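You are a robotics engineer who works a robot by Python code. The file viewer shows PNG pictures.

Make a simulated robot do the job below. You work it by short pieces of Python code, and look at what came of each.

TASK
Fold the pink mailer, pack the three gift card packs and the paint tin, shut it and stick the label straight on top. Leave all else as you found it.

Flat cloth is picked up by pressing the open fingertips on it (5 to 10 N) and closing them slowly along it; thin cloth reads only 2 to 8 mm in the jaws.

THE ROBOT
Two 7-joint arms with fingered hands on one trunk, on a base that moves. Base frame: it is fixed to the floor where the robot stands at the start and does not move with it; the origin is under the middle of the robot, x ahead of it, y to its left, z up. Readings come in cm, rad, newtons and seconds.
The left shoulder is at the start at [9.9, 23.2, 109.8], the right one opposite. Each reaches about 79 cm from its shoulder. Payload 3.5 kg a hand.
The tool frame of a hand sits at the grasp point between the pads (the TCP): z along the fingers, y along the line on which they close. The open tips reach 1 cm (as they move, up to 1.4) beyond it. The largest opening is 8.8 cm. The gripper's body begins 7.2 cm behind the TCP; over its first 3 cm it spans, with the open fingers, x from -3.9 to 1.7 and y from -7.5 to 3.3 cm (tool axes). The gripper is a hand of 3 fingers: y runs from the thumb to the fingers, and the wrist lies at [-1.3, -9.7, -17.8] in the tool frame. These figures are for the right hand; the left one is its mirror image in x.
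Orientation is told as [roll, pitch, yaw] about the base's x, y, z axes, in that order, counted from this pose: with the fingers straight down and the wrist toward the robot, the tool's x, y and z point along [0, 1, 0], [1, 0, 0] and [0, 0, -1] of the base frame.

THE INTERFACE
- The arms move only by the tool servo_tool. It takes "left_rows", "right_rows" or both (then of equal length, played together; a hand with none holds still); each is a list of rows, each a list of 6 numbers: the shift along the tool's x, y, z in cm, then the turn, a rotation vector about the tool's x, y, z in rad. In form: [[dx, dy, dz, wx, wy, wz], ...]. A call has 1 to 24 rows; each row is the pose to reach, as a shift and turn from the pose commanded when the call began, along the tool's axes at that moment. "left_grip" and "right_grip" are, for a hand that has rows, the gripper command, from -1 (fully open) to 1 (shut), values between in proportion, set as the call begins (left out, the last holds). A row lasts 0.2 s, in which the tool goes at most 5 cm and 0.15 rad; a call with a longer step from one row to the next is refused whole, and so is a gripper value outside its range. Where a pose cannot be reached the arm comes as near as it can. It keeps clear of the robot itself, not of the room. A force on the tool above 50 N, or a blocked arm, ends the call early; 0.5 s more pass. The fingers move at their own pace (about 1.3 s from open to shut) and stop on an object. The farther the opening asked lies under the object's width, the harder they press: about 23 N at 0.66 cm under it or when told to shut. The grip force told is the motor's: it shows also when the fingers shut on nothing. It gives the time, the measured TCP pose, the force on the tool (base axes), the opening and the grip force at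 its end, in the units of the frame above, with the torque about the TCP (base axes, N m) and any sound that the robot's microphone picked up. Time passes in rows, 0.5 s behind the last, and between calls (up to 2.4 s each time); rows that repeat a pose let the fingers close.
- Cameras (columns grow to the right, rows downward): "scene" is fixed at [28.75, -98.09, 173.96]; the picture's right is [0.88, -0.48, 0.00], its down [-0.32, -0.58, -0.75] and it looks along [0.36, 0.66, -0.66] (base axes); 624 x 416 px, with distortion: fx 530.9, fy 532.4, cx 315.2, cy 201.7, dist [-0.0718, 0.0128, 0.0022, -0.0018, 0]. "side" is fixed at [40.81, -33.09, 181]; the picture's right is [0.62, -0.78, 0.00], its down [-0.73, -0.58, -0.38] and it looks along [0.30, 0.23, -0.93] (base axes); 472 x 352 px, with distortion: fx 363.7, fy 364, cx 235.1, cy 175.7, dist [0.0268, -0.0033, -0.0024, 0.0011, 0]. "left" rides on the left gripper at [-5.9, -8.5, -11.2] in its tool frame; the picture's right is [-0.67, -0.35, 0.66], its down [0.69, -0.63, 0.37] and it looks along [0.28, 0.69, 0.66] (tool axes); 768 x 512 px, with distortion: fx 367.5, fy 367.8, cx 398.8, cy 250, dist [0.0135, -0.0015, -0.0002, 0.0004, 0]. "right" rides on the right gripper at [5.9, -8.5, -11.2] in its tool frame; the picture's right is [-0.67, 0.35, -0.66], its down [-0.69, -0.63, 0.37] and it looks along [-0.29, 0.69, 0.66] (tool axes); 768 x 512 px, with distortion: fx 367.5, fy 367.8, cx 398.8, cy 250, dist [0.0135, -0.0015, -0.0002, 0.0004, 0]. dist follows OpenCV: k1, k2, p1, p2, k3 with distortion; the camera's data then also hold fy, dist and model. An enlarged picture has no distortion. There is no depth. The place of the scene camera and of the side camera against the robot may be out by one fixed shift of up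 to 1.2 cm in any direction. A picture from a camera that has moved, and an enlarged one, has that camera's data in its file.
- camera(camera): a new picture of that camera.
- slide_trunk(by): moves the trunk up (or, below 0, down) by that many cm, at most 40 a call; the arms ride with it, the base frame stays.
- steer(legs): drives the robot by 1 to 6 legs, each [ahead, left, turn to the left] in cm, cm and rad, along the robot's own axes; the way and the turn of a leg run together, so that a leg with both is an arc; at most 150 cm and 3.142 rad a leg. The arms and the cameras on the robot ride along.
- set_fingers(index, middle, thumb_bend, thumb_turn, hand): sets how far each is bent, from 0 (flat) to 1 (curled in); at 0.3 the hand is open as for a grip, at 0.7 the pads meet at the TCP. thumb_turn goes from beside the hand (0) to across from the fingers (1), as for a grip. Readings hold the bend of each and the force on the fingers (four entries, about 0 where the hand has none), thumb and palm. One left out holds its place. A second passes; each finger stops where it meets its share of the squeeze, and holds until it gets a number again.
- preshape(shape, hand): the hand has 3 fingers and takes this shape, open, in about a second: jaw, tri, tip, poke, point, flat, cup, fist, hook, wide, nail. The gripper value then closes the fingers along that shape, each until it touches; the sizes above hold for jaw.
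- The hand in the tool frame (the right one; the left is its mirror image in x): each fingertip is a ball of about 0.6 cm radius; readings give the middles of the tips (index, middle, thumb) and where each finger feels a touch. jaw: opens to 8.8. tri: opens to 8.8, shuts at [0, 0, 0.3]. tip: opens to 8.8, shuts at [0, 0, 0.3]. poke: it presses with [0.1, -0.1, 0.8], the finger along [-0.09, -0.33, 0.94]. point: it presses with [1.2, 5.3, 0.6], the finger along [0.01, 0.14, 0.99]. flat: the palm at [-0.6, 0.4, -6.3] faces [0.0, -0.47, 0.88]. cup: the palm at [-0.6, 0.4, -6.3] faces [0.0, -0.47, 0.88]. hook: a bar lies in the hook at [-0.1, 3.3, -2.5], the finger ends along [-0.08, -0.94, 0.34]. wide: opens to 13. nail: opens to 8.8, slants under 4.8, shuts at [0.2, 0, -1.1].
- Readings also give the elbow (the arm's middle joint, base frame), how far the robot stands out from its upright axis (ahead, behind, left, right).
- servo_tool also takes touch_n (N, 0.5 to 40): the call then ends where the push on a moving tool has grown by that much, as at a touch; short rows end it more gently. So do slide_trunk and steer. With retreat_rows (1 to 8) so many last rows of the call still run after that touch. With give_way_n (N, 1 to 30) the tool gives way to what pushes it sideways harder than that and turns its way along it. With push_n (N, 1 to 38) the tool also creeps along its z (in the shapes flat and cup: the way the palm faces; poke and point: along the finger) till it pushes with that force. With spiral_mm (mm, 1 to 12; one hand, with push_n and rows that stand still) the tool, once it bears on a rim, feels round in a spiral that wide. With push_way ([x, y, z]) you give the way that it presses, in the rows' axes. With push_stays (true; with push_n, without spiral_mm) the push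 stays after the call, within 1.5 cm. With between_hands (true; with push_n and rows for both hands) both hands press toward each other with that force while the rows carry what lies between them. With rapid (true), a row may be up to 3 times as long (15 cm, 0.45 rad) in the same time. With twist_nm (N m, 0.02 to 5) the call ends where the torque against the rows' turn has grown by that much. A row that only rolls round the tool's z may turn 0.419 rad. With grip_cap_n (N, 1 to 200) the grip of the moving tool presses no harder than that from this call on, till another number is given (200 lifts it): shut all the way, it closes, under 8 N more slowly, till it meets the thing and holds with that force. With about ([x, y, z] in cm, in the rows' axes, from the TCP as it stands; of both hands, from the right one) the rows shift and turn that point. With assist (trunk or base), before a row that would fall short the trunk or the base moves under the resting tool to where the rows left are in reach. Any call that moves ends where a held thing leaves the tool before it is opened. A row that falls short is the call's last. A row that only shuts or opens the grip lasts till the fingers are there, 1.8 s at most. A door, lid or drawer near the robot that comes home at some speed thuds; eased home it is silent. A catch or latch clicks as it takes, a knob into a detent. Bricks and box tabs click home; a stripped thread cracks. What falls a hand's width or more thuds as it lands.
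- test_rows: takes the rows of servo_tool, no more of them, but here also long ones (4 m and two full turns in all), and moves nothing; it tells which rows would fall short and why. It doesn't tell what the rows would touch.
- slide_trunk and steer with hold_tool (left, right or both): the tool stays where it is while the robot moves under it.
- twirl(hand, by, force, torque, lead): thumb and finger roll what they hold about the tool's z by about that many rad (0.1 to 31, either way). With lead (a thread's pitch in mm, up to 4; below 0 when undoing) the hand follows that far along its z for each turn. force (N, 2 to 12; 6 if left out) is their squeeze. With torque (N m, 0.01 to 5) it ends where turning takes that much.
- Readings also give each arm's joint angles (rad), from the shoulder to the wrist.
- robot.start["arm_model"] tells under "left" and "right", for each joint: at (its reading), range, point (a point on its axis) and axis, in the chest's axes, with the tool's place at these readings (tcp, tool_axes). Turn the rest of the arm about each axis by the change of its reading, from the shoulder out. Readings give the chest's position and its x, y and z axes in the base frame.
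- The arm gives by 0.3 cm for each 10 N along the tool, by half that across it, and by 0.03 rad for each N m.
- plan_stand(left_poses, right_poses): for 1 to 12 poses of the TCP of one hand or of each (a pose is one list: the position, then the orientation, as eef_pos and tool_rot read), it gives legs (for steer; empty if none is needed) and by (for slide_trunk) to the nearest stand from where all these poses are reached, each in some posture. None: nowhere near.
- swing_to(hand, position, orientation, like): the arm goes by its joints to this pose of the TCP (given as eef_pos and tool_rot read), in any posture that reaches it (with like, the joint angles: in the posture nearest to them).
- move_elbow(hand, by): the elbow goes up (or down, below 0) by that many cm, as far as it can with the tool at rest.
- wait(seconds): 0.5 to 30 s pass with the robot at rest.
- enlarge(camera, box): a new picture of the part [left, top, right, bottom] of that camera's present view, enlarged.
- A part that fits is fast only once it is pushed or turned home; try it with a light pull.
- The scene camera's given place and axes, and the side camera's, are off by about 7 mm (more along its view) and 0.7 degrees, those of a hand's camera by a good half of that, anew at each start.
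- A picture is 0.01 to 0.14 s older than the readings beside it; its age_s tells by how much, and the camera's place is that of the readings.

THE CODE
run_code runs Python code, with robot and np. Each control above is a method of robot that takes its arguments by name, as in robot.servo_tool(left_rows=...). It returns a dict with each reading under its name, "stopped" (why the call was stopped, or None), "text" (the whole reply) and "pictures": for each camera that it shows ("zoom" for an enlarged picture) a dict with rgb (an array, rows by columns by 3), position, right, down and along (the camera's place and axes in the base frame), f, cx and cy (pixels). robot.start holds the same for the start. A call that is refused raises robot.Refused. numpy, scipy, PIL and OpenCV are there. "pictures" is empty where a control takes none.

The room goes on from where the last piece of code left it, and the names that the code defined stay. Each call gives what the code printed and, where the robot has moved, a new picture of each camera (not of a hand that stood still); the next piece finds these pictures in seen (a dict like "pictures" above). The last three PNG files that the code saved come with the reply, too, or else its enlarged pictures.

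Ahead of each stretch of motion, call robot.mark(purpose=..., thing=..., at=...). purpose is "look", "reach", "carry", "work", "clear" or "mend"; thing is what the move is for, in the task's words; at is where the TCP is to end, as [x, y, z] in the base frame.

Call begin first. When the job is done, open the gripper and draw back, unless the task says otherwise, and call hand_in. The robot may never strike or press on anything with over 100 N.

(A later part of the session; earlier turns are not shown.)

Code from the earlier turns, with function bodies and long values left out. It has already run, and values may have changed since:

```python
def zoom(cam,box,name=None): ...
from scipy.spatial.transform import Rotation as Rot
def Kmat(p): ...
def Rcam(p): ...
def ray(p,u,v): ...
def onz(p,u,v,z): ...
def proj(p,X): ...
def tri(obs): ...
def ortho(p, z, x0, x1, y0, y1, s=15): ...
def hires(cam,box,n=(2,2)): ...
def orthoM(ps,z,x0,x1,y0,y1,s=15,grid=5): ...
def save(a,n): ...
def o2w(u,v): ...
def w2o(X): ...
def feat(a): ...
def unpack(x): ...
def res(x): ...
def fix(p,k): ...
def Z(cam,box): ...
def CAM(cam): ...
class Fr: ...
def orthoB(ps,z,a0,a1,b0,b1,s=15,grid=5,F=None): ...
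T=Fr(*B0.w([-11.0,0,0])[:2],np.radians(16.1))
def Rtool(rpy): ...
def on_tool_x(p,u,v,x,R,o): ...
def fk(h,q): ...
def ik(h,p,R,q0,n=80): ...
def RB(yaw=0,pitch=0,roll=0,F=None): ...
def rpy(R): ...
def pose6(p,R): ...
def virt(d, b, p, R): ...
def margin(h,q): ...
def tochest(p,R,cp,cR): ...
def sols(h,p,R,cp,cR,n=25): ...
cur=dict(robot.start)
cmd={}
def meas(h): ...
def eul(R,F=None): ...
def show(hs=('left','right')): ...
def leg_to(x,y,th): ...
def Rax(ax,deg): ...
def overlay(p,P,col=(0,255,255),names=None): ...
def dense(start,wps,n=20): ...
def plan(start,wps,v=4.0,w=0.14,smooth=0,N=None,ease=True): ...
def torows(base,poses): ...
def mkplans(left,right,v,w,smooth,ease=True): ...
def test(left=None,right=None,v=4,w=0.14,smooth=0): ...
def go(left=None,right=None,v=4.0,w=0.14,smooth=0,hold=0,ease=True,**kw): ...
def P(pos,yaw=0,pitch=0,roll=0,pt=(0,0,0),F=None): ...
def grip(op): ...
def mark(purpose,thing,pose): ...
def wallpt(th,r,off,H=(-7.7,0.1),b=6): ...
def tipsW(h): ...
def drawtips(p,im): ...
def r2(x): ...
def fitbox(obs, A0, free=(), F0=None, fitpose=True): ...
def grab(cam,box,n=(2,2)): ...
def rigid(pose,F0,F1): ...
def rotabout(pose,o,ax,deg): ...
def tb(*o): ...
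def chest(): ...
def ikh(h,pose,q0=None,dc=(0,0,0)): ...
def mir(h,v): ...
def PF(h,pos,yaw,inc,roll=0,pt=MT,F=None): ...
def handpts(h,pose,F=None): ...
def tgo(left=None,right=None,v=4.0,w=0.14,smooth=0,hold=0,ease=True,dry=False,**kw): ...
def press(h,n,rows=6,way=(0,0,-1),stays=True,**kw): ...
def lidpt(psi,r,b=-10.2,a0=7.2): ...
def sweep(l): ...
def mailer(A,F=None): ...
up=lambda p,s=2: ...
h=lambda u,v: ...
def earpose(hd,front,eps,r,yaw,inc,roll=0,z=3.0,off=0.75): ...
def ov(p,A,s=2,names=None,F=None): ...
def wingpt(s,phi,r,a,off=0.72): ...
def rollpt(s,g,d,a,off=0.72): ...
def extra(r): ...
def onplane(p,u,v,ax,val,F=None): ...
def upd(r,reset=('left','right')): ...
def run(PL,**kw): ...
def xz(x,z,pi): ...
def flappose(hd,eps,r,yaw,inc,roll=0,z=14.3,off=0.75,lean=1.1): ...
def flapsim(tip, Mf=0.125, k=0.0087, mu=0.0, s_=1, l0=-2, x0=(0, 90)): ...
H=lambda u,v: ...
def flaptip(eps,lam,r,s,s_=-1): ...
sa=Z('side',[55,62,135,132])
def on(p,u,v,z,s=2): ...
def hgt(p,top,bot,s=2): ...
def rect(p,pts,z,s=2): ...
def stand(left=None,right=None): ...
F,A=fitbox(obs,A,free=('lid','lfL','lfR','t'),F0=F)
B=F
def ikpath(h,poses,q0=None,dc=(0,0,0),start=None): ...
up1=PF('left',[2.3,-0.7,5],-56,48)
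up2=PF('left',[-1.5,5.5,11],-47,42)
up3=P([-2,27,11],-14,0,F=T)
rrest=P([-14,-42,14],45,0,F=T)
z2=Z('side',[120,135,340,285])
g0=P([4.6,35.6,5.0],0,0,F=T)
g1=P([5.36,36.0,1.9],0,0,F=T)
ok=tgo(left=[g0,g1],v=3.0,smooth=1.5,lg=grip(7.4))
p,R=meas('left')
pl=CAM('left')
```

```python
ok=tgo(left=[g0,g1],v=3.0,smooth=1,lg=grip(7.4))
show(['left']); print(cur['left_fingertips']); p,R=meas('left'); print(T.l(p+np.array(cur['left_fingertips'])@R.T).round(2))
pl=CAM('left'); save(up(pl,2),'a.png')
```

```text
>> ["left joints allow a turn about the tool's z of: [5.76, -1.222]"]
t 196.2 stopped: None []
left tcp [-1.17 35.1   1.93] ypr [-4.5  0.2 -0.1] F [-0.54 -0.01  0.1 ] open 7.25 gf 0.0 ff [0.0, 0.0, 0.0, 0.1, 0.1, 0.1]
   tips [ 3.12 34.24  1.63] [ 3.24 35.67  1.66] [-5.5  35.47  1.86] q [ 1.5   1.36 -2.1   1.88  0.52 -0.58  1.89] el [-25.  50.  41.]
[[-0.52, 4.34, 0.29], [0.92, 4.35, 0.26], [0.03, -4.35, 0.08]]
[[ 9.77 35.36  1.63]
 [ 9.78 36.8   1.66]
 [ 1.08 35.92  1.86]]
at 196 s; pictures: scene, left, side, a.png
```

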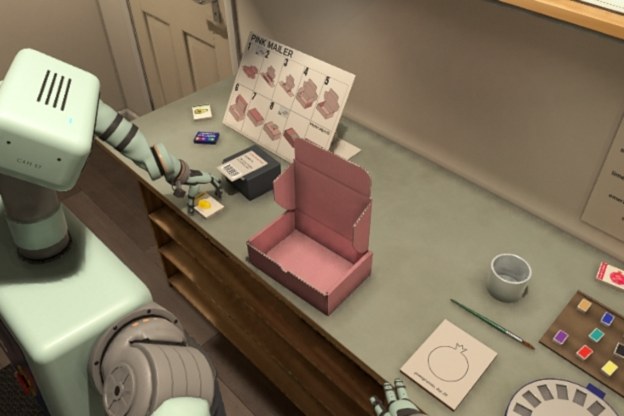

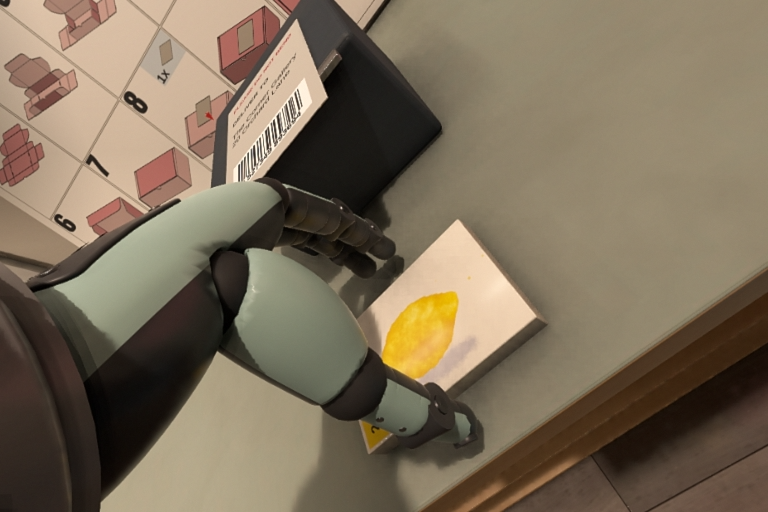

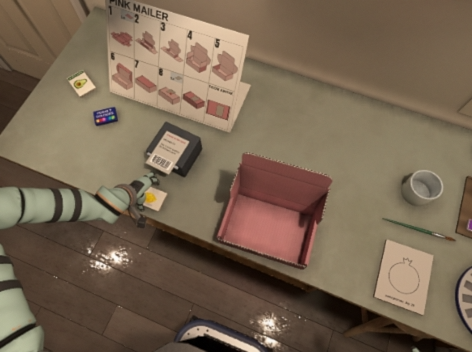

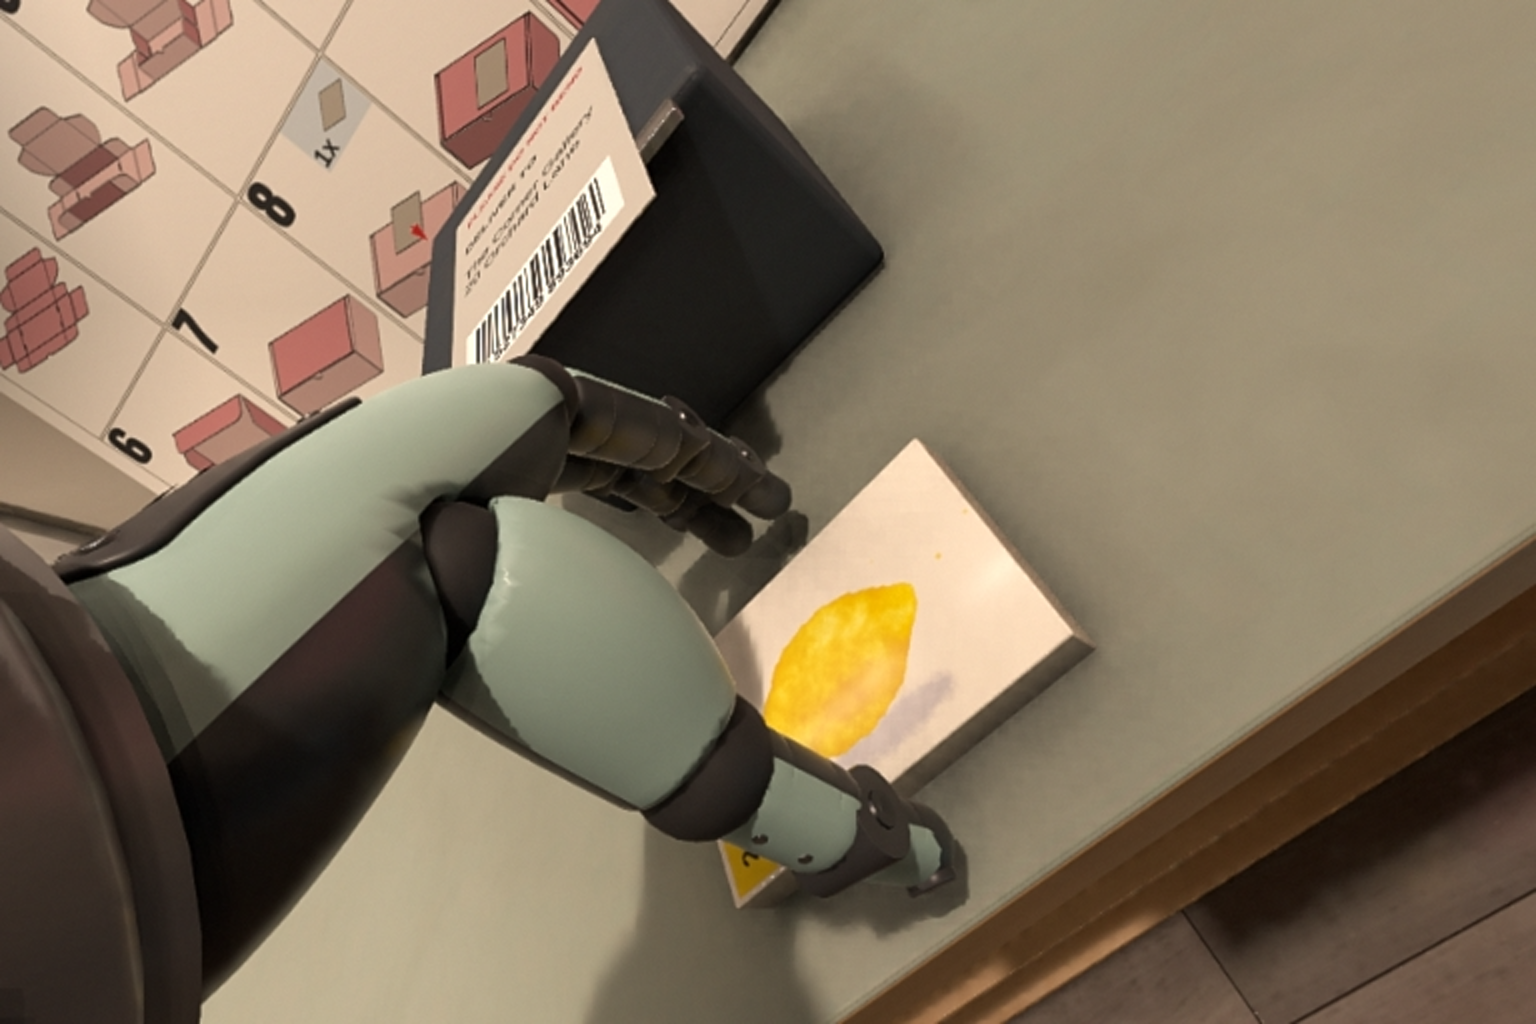

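```python
g2=P([5.36,36.0,0.8],0,-1.2,F=T)
r=go(left=[g2],v=0.4,touch_n=1.5)
show(['left']); p,R=meas('left'); print(T.l(p+np.array(cur['left_fingertips'])@R.T).round(2))
```

```text
>> ["left joints allow a turn about the tool's z of: [5.585, -1.222]"]
t 197.2 stopped: None []
left tcp [-1.16 35.11  0.88] ypr [-4.4 -1.1  0.1] F [0.42 1.12 0.8 ] open 7.25 gf 0.0 ff [0.1, 0.0, 0.0, 0.1, 0.6, 0.0]
   tips [ 3.13 34.26  0.67] [ 3.25 35.69  0.7 ] [-5.5  35.47  0.72] q [ 1.44  1.35 -2.05  1.87  0.44 -0.6   1.95] el [-25.  50.  41.]
[[ 9.78 35.38  0.67]
 [ 9.79 36.82  0.7 ]
 [ 1.09 35.92  0.72]]
at 197 s; pictures: scene, left, side
```

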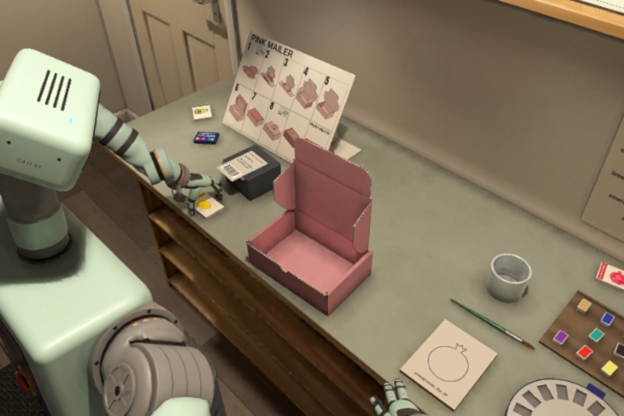

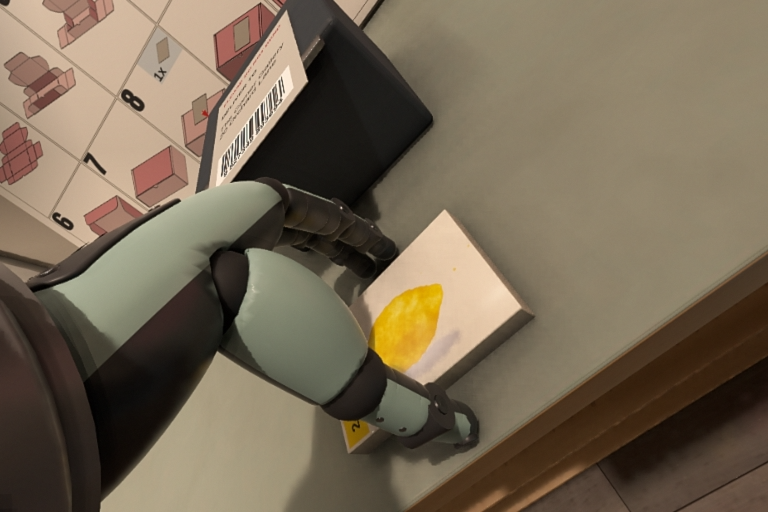

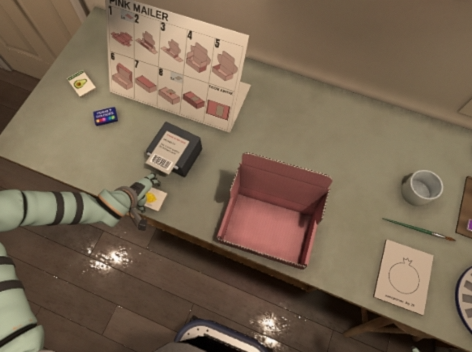

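```python
g2=P([5.36,36.0,0.92],0,-1.0,F=T)
r=run({'left':[g2]*3},lg=1,grip_cap_n=12)
show(['left']); p,R=meas('left'); print(T.l(p+np.array(cur['left_fingertips'])@R.T).round(2),cur.get('left_touch'))
if 5<cur['left_opening']<6.2:
    c0=P([5.0,35.6,4],0,-0.5,F=T)
    mark('carry','lemon gift card pack',P([1.3,-4.6,1.1],0,0))
    ok=tgo(left=[c0],v=1.5); show(['left'])
pl=CAM('left'); save(up(pl,2),'a.png')
```

```text
>> ["left joints allow a turn about the tool's z of: [5.585, -1.222]"]
t 198.3 stopped: None []
left tcp [-1.14 35.08  0.92] ypr [-4.5 -0.9 -0.1] F [0.44 0.05 1.9 ] open 5.34 gf 12.5 ff [1.0, 1.4, 0.1, 0.0, 3.9, 0.0]
   tips [ 1.92 34.31  0.65] [ 2.03 35.8   0.67] [-4.85 35.41  0.71] q [ 1.44  1.35 -2.06  1.87  0.44 -0.6   1.94] el [-25.  50.  41.]
[[ 8.57 35.33  0.65]
 [ 8.56 36.83  0.67]
 [ 1.74 35.91  0.71]] [[-0.41, 2.67, 0.23], [0.89, 2.59, 0.25], [-0.14, -3.59, 0.51]]
>> ["left joints allow a turn about the tool's z of: [5.76, -1.222]"]
t 199.7 stopped: None []
left tcp [-1.57 34.71  4.08] ypr [-4.6 -0.5  0.2] F [0.18 0.47 0.  ] open 5.24 gf 11.7 ff [7.7, 3.7, 0.1, 0.0, 11.6, 0.0]
   tips [ 1.49 33.93  3.79] [ 1.6  35.43  3.81] [-5.05 34.94  3.73] q [ 1.55  1.4  -2.1   1.95  0.57 -0.62  1.86] el [-26.  50.  43.]
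at 200 s; pictures: scene, left, side, a.png
```

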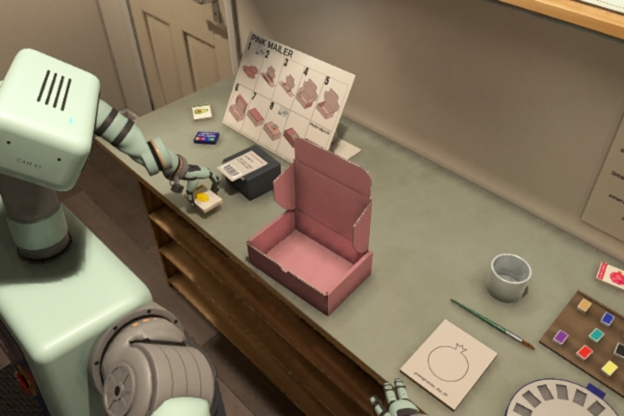

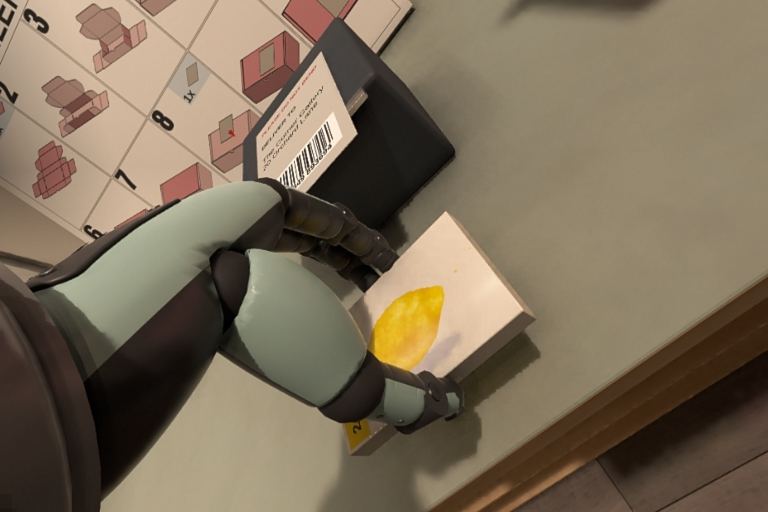

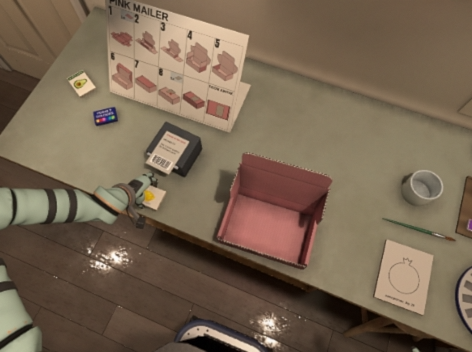

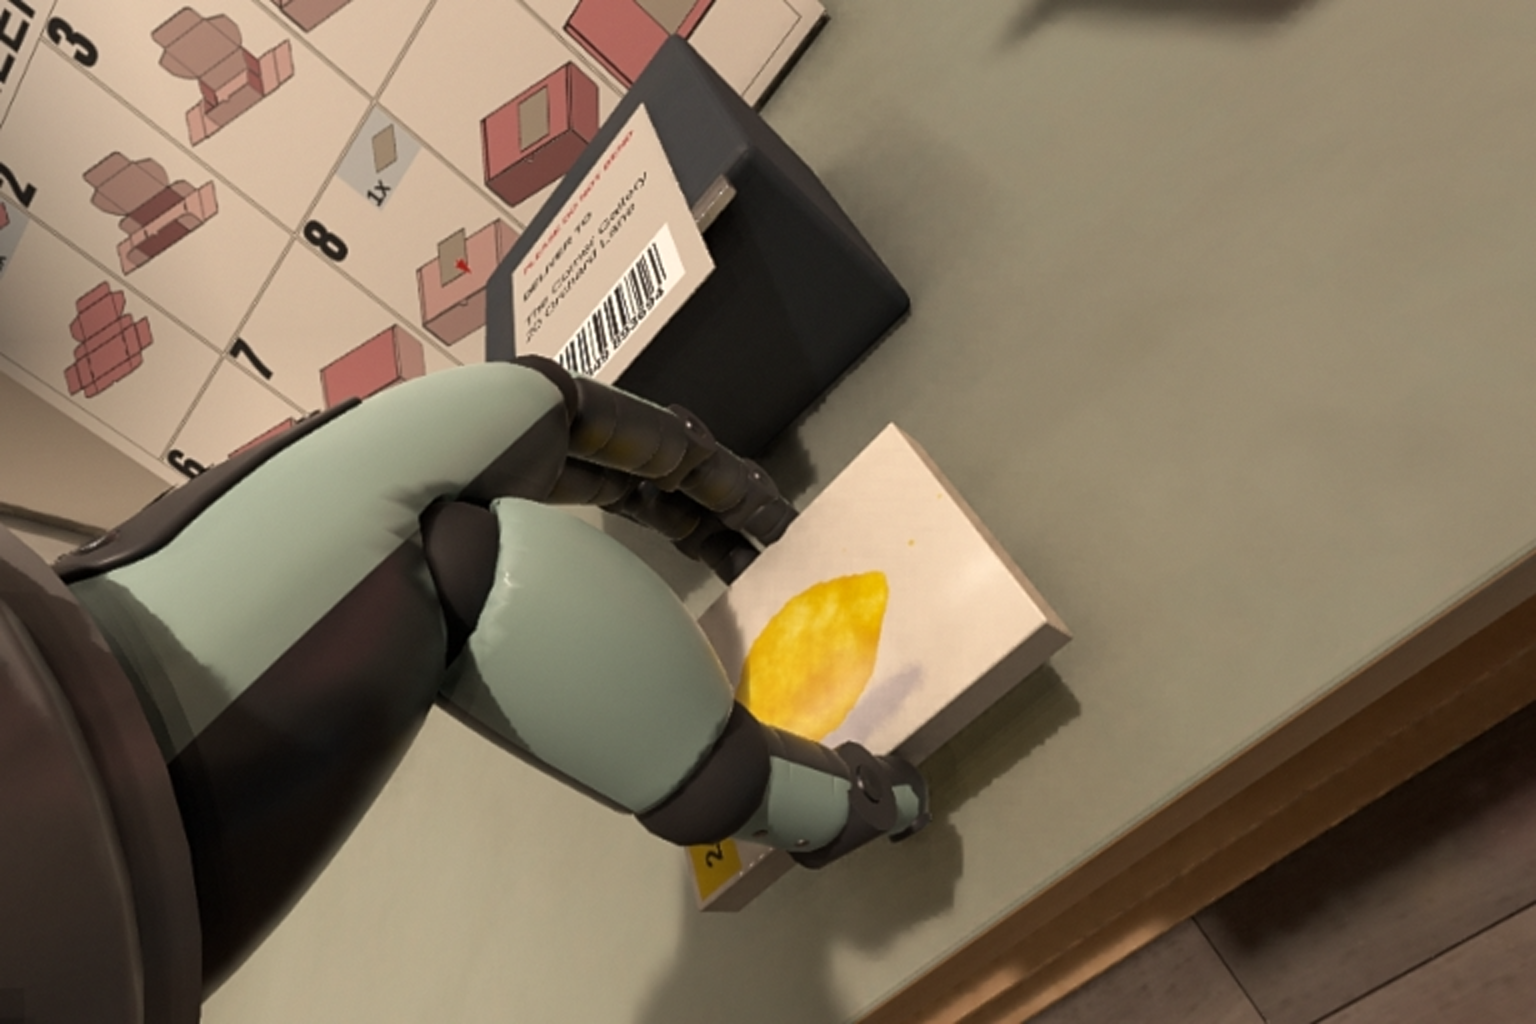

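```python
cmd['left']=meas('left')
path=[P([2,28,10.5],0,0,F=T),P([-5,15,11.3],0,0),P([-4.6,4,11.3],0,0),P([-0.5,-3.5,9.5],0,0),P([1.5,-4.5,5],0,-0.5),P([1.5,-4.5,1.7],0,-1)]
PL,n=mkplans(path,None,3.3,0.14,2)
print([B.l(p[0]).round(1).tolist() for p in PL['left']])
ok=tgo(left=path,v=3.3,smooth=2)
show(['left'])
pl=CAM('left'); save(ov(pl,A,2,names=['base','b','f']),'a.png')
```

```text
[[-2.2, 33.5, 5.2], [-3.3, 31.3, 7.1], [-4.4, 29.1, 9.1], [-5.2, 26.5, 10.6], [-5.1, 23.3, 10.8], [-5.1, 20.2, 11.0], [-5.0, 17.0, 11.2], [-5.0, 13.8, 11.3], [-4.8, 10.7, 11.3], [-4.7, 7.5, 11.3], [-4.6, 4.3, 11.3], [-3.3, 1.5, 10.7], [-1.8, -1.2, 10.1], [-0.3, -3.6, 9.0], [1.0, -4.2, 6.2], [1.5, -4.5, 3.1], [1.5, -4.5, 1.7]]
>> ["left joints allow a turn about the tool's z of: [2.094, -1.047]"]
t 203.6 stopped: None []
left tcp [ 1.58 -4.54  1.87] ypr [-0.  -0.9 -0.3] F [-0.56  0.21 -0.4 ] open 5.25 gf 11.9 ff [7.5, 3.9, 0.0, 0.0, 11.4, 0.1]
   tips [ 4.54 -5.07  1.63] [ 4.68 -3.57  1.61] [-1.94 -4.43  1.45] q [ 1.65  0.26 -1.89  1.36  1.21 -1.22  2.24] el [-14.  20.  36.]
at 204 s; pictures: scene, left, side, a.png
```

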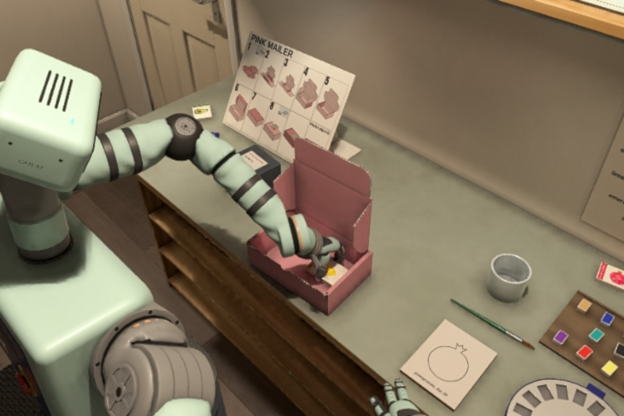

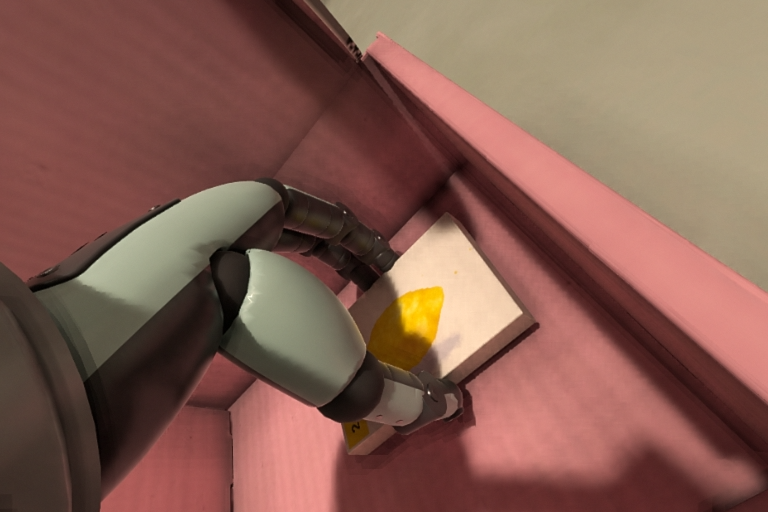

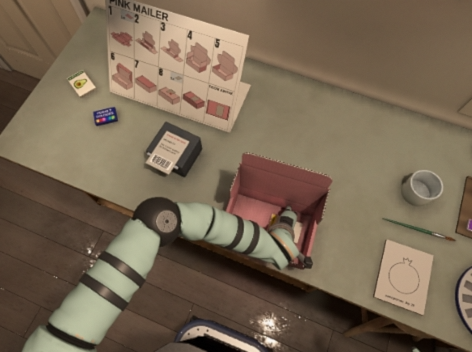

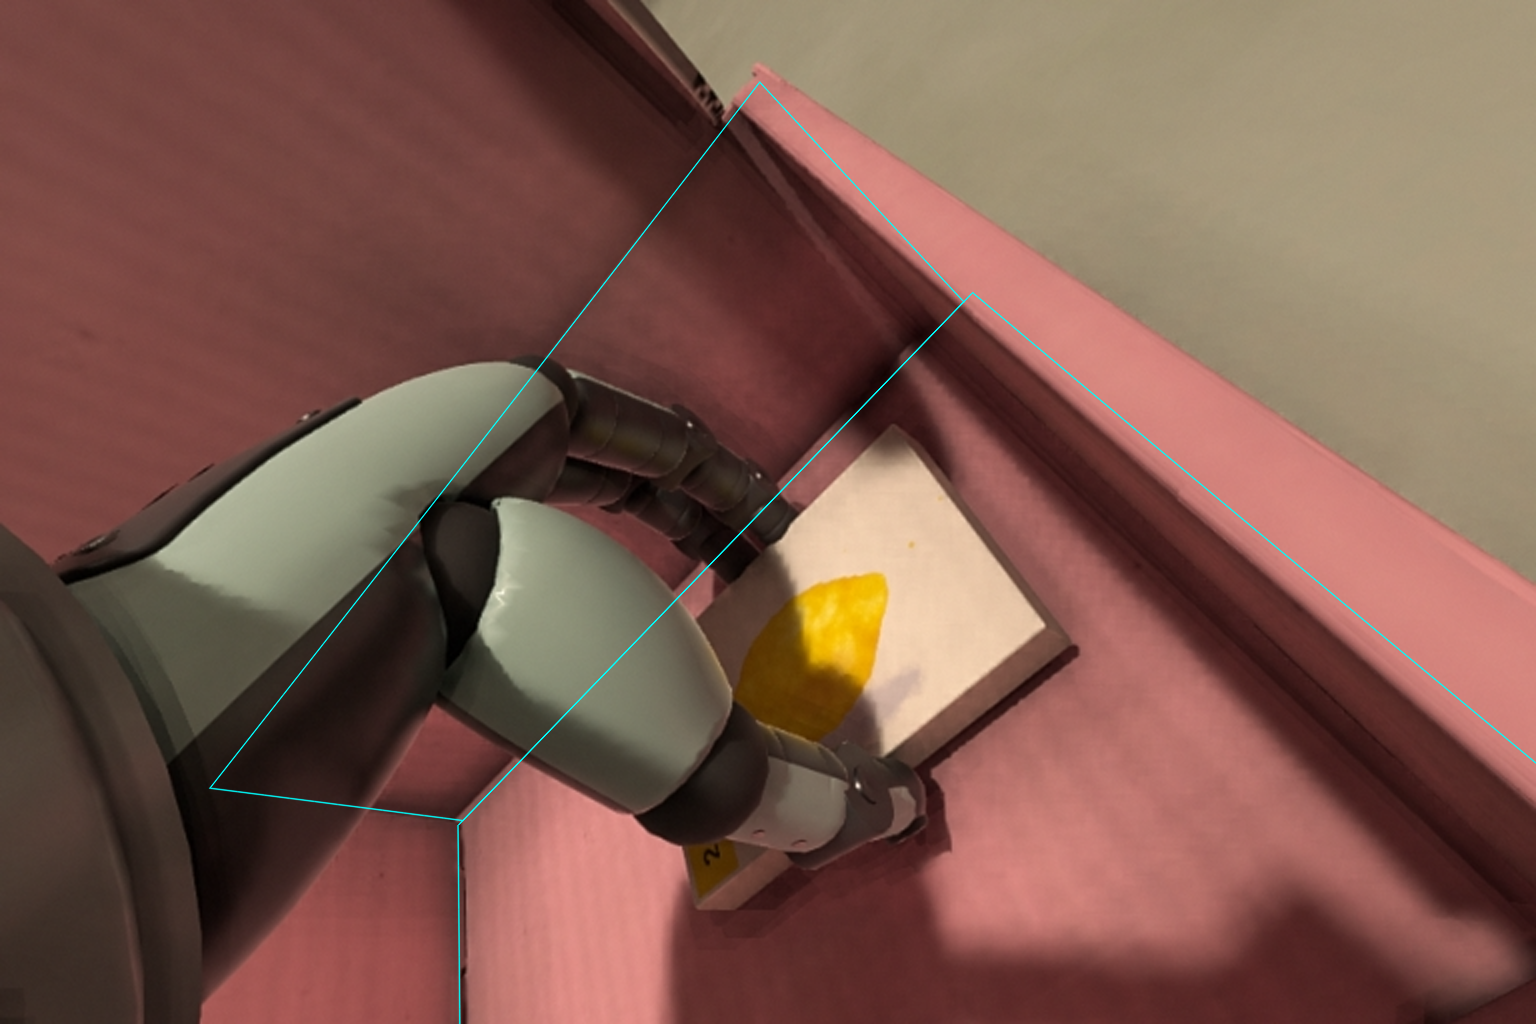

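```python
cmd['left']=meas('left')
r=go(left=[P([1.5,-4.5,0.9],0,-1)],v=0.4,touch_n=2)
show(['left'])
cmd['left']=meas('left'); p,R=cmd['left']
mark('clear','lemon gift card pack',P([-4,6,11.5],0,0))
r=run({'left':[(p+np.array([0,0,0.05]),R)]*2},lg=grip(7.1))
show(['left'])
tn=rect(sa,[(447,495),(668,445),(692,573),(470,622)],1.5)
ga=P([32.04,74.77,0.95],-30.4,-1,F=T); gt=P([*tn.mean(0),1.1],38,-1,F=T); gt2=P([*tn.mean(0),1.1],-52,-1,F=T)
pa=P([1.5,4.6,1.1],0,-1); pa2=P([-1,4.0,10],0,0)
r=stand(left=[ga,gt,pa,pa2]); r=stand(left=[ga,gt2,pa,pa2])
```

```text
>> ["left joints allow a turn about the tool's z of: [1.222, -1.047]", "stopped in row 4 (left hand): the force on the tool changed by as much as was asked; the commanded pose now lies on the row's line, as far along as the tool got"]
SHORT/STOP stopped in row 4 (left hand): the force on the tool changed by as much as was asked; the commanded pose now lies on the row's line, as far along as the tool got
t 204.9 stopped: stopped in row 4 (left hand): the force on the tool changed by as much as was asked; the commanded pose now lies on the row's line, as far along as the tool got []
left tcp [ 1.65 -4.52  1.35] ypr [ 0.  -0.7 -0.1] F [-0.19  0.07 -0.4 ] open 5.24 gf 11.8 ff [7.9, 3.6, 0.0, 0.0, 11.5, 0.1]
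   tips [ 4.61 -5.05  1.1 ] [ 4.75 -3.55  1.09] [-1.87 -4.54  1.03] q [ 1.64  0.25 -1.89  1.34  1.2  -1.21  2.24] el [-14.  20.  35.]
>> ["left joints allow a turn about the tool's z of: [1.222, -1.047]"]
t 206.2 stopped: None []
left tcp [ 1.66 -4.48  1.38] ypr [ 0.3 -1.   0.2] F [1.14 0.75 0.6 ] open 7.15 gf 0.1 ff [0.0, 0.1, 0.1, 0.0, 0.0, 0.0]
   tips [ 5.83 -4.97  1.12] [ 5.79 -3.59  1.13] [-2.56 -4.5   0.98] q [ 1.64  0.25 -1.89  1.34  1.21 -1.22  2.24] el [-14.  20.  35.]
[[23.83, 65.37], [28.09, 59.83], [24.27, 56.82], [20.12, 62.35]]
 c [24.08 61.09] len [np.float64(7.0), np.float64(4.86), np.float64(6.92), np.float64(4.79)] ang [np.float64(-52.5), np.float64(-141.8), np.float64(126.9), np.float64(39.2)]
legs: [[22.5, 22.5, 0.0], [0.0, 0.0, -0.262]]
by: -10.0
legs: [[22.5, 22.5, 0.0], [0.0, 0.0, -0.262]]
by: -10.0
at 206 s; pictures: scene, left, side
```

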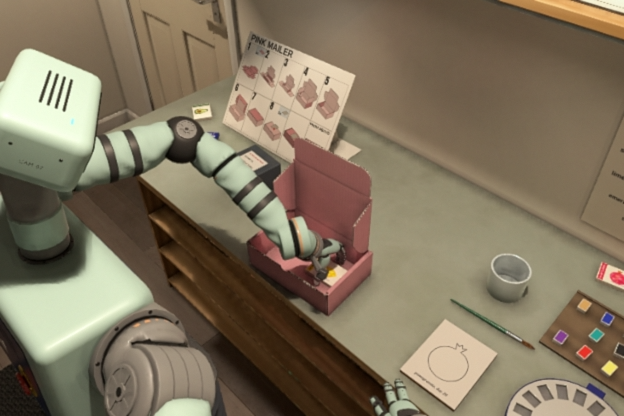

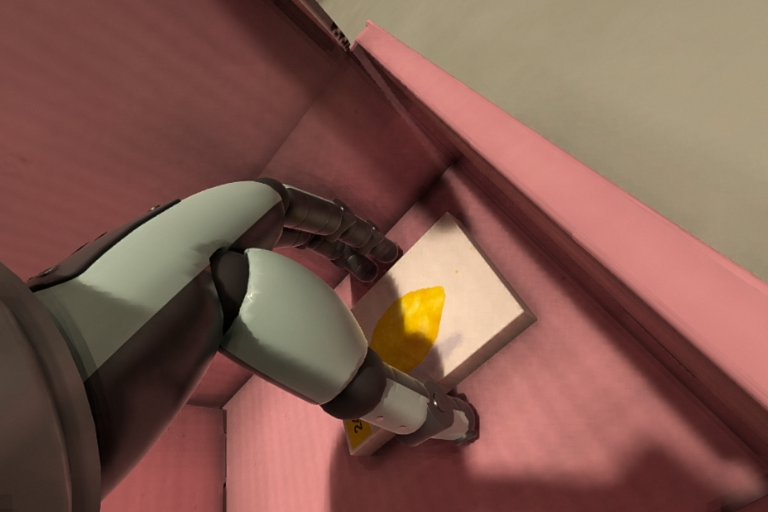

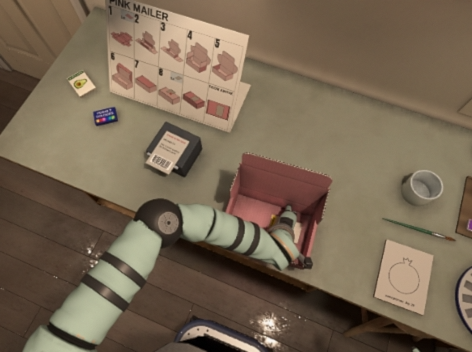

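```python
def emu(poses,a0,b0,psi,dz=0):
    x0,y0,t0=cur['robot x, y, heading']; n=T.w([a0,b0,0]); t1=T.th+np.radians(psi)
    Rz=Rot.from_euler('z',t0-t1).as_matrix()
    return [(Rz@(p-np.array([n[0],n[1],0]))+np.array([x0,y0,-dz]),Rz@R) for p,R in poses]
def tr(h,poses,start=None):
    r=robot.test_rows(**{h+'_rows':torows(cmd[h],poses)}); return r['text'].split('\n')[0][:260]
cmd['left']=meas('left')
ex=[P([0.8,-4,6],0,0),P([-2.5,0,11],0,0),P([-5,12,11.5],0,0)]
seq=[P([10,55,12],-20,0,F=T),P([30,74,7],-30,0,F=T),ga,P([22,70,12],-25,0,F=T),P([3,40,12],-5,0,F=T),P([-5,13,11.3],0,0),pa2,pa,pa2,P([-5,13,11.3],0,0),P([3,40,12],15,0,F=T),P([22,60,8],38,0,F=T),gt]
for st in [(-30,32,0,0),(-27,30,0,0),(-30,30,-10,0),(-28,28,-12,0),(-30,34,-20,0),(-32,36,-20,0),(-27,25,-10,0),(-30,28,-12,-6)]:
    print(st,tr('left',ex+emu(seq,*st)))
```

```text
(-30, 32, 0, 0) left hand would fall short: row 9, 10, 11, 12, 14, 15, 16 (row 9: the arm would meet the robot's body; short by 15.9 cm and 0.105 rad; another posture of the arm reaches the last pose; with assist the robot looks for a place from which the rows are in reach)
(-27, 30, 0, 0) left hand would fall short: row 8, 9, 10, 11, 12, 14, 15, 16 (row 8: joint 3, 4 at its end (1 is at the shoulder); short by 14.0 cm and 0.14 rad; another posture of the arm reaches the last pose; with assist the robot looks for a place from which the rows are 
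(-30, 30, -10, 0) left hand would fall short: row 8, 9, 10, 14, 15, 16 (row 8: joint 4 at its end (1 is at the shoulder); short by 15.1 cm and 0.157 rad; another posture of the arm reaches the last pose; with assist the robot looks for a place from which the rows are in reach)
(-28, 28, -12, 0) left hand would fall short: row 4, 8, 9, 10, 11, 12, 13, 14, 15, 16 (row 4: joint 4 at its end (1 is at the shoulder); short by 8.9 cm and 0.07 rad; another posture of the arm reaches the last pose; with assist the robot looks for a place from which the rows a
(-30, 34, -20, 0) left hand would fall short: row 4, 5, 8, 9, 10, 11, 12, 13, 14, 15, 16 (row 4: joint 3, 4 at its end (1 is at the shoulder); short by 12.4 cm and 0.035 rad; another posture of the arm reaches the last pose; with assist the robot looks for a place from which th
(-32, 36, -20, 0) left hand would fall short: row 4, 8, 9, 14, 15, 16 (row 4: joint 3, 4 at its end (1 is at the shoulder); short by 8.4 cm and 0.035 rad; another posture of the arm reaches the last pose; with assist the robot looks for a place from which the rows are in reach)
(-27, 25, -10, 0) left hand would fall short: row 8, 9, 10, 11, 12, 13, 14, 15, 16 (row 8: joint 4 at its end (1 is at the shoulder); short by 13.9 cm and 0.14 rad; another posture of the arm reaches the last pose; with assist the robot looks for a place from which the rows are
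(-30, 28, -12, -6) left hand would fall short: row 4, 8, 9, 10, 11, 12, 13, 14, 15 (row 4: joint 4 at its end (1 is at the shoulder); short by 7.8 cm and 0.052 rad; another posture of the arm reaches the last pose; with assist the robot looks for a place from which the rows are
at 206 s; pictures: scene, side
```

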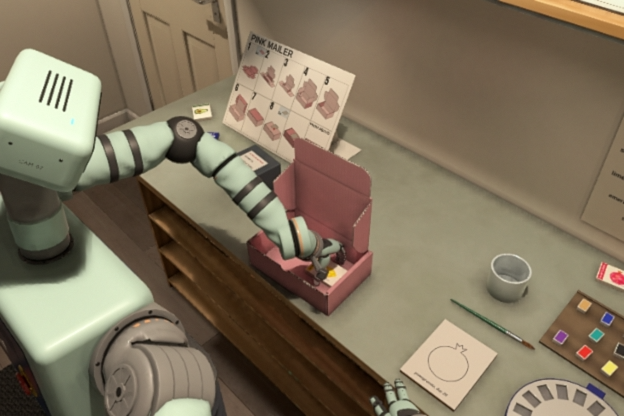

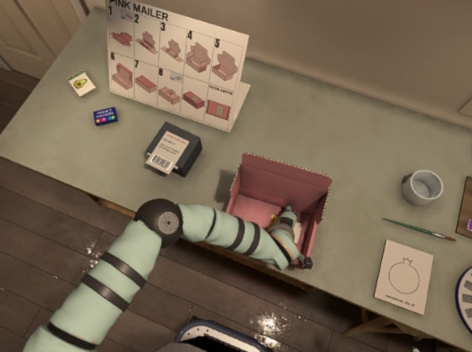

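```python
def out_(y): return [P([-4.8,12,11.3],0,0),P([11,27,11.5],y*0.2,0,F=T),P([19,44,11.5],y*0.5,0,F=T)]
def seqs(gt_,ty):
    s1=[P([22,66,11],-22,0,F=T),P([31,74.5,6],-30,0,F=T),ga,P([27,72,9],-28,0,F=T),P([21,60,11.5],-20,0,F=T)]+out_(-20)[::-1]+[P([-3,5,11],0,0),pa]
    s2=[P([-3,5,11],0,0)]+out_(ty)+[P([23,59,7],ty,0,F=T),gt_]
    return s1,s2
for st in [(-30,30,-10,0),(-31,30,-12,0),(-31,32,-16,0),(-33,33,-15,-4),(-29,27,-10,0),(-32,30,-15,-5)]:
  for g_,ty in((gt,38),(gt2,-52)):
    s1,s2=seqs(g_,ty)
    print(st,ty,tr('left',ex[:2]+[P([-2,18,11.5],0,0)]+emu(s1+s2,*st)))
```

```text
(-30, 30, -10, 0) 38 every row is in reach
(-30, 30, -10, 0) -52 every row is in reach
(-31, 30, -12, 0) 38 every row is in reach
(-31, 30, -12, 0) -52 every row is in reach
(-31, 32, -16, 0) 38 every row is in reach
(-31, 32, -16, 0) -52 every row is in reach
(-33, 33, -15, -4) 38 every row is in reach
(-33, 33, -15, -4) -52 every row is in reach
(-29, 27, -10, 0) 38 left hand would fall short: row 11, 15, 16, 17, 18, 19 (row 11: the arm would meet the robot's body; short by 2.9 cm and 0.035 rad; another posture of the arm reaches the last pose; with assist the robot looks for a place from which the rows are in reach)
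(-29, 27, -10, 0) -52 left hand would fall short: row 11, 15, 18 (row 11: the arm would meet the robot's body; short by 2.9 cm and 0.035 rad; another posture of the arm reaches the last pose; with assist the robot looks for a place from which the rows are in reach)
(-32, 30, -15, -5) 38 every row is in reach
(-32, 30, -15, -5) -52 every row is in reach
at 206 s; pictures: scene, side
```

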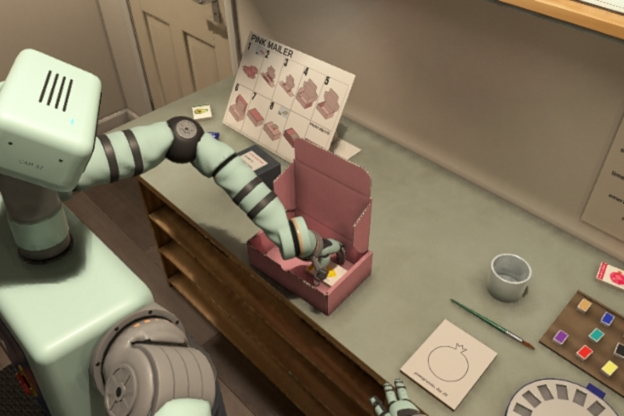

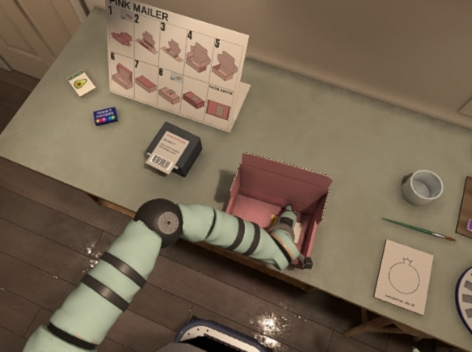

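```python
ex=[P([1.2,-4.3,5],0,0),P([-1.5,-1,10.8],0,0),P([-5,7,11.8],0,0),P([-5.5,17,12],-3,0)]
ok=tgo(left=ex,v=3.5,smooth=2)
if ok:
    n=T.w([-31,32,0]); leg=leg_to(n[0],n[1],T.th+np.radians(-14)); print(leg)
    mark('reach','avocado gift card pack',ga)
    r=robot.steer(legs=[leg]); upd(r); print(r['stopped'])
    x0,y0,t0=cur['robot x, y, heading']; print(T.l([x0,y0,0]),np.degrees(t0-T.th))
    print(T.l(meas('left')[0]),T.l(meas('right')[0]))
show()
```

```text
>> ["left joints allow a turn about the tool's z of: [1.047, -0.698]"]
[7.7216646414444545, 33.360842155399034, -0.26234808570811907]
None
[-30.42  32.2  -80.  ] -14.094647717042118
[16.68 37.46 11.98] [-14.58 -15.57  14.13]
t 211.3 stopped: None []
left tcp [10.17 35.8  11.98] ypr [-18.1  -0.1  -0.2] F [0.46 0.36 0.  ] open 7.15 gf 0.0 ff [0.0, 0.0, 0.1, 0.0, 0.0, 0.1]
   tips [13.96 34.02 11.66] [14.36 35.34 11.66] [ 6.15 37.11 11.65] q [ 1.82  1.09 -1.99  2.26  1.04 -1.24  2.26] el [ 4. 63. 47.]
right tcp [-25.11 -14.65  14.13] ypr [25.1  0.1  0.3] F [-0.95 -0.82 -0.9 ] open 0.0 gf 0.0 ff [0.0, 0.0, 0.1, 0.1, 0.1, 0.0]
   tips [-18.16 -10.28  16.3 ] [-16.62 -11.69  15.76] [-22.29  -9.56  18.02] q [-0.68  1.15  0.71  2.19  2.12 -1.33 -0.33] el [-61. -12.  30.]
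at 211 s; pictures: scene, right, left, side
```

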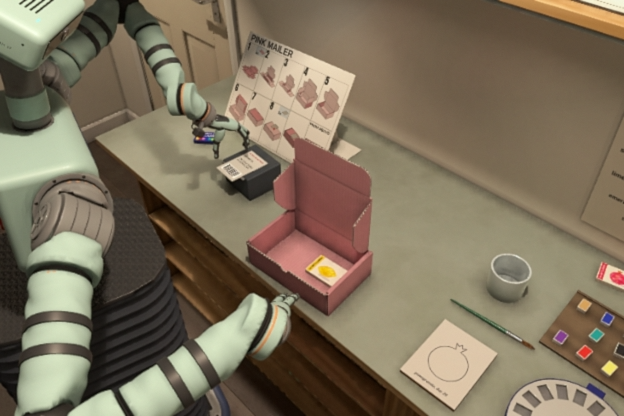

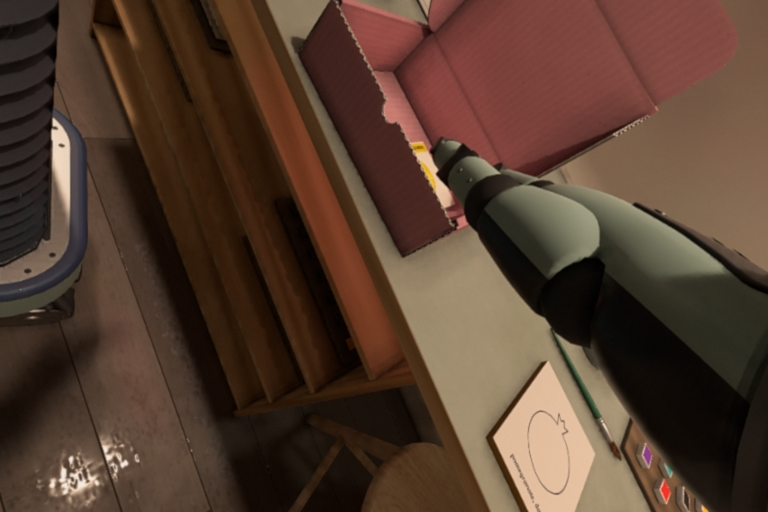

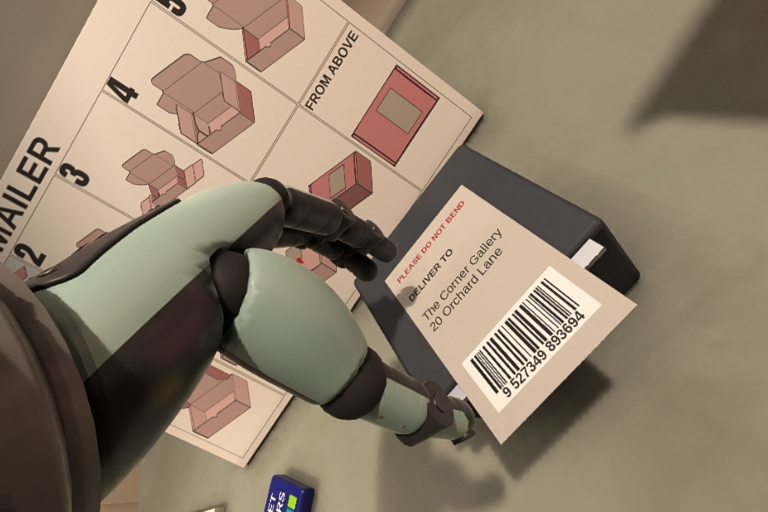

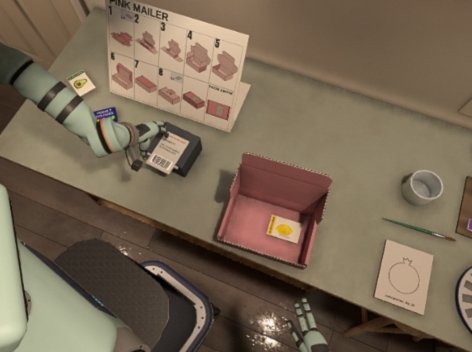

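```python
plab=CAM('left'); zf=Z('left',[290,30,490,210]); zl=Z('left',[360,150,660,460])
save(up(zf,2),'a.png'); save(up(zl,2),'b.png')
print(zf['rgb'].shape)
```

```text
(512, 768, 3)
at 211 s; pictures: a.png, b.png
```

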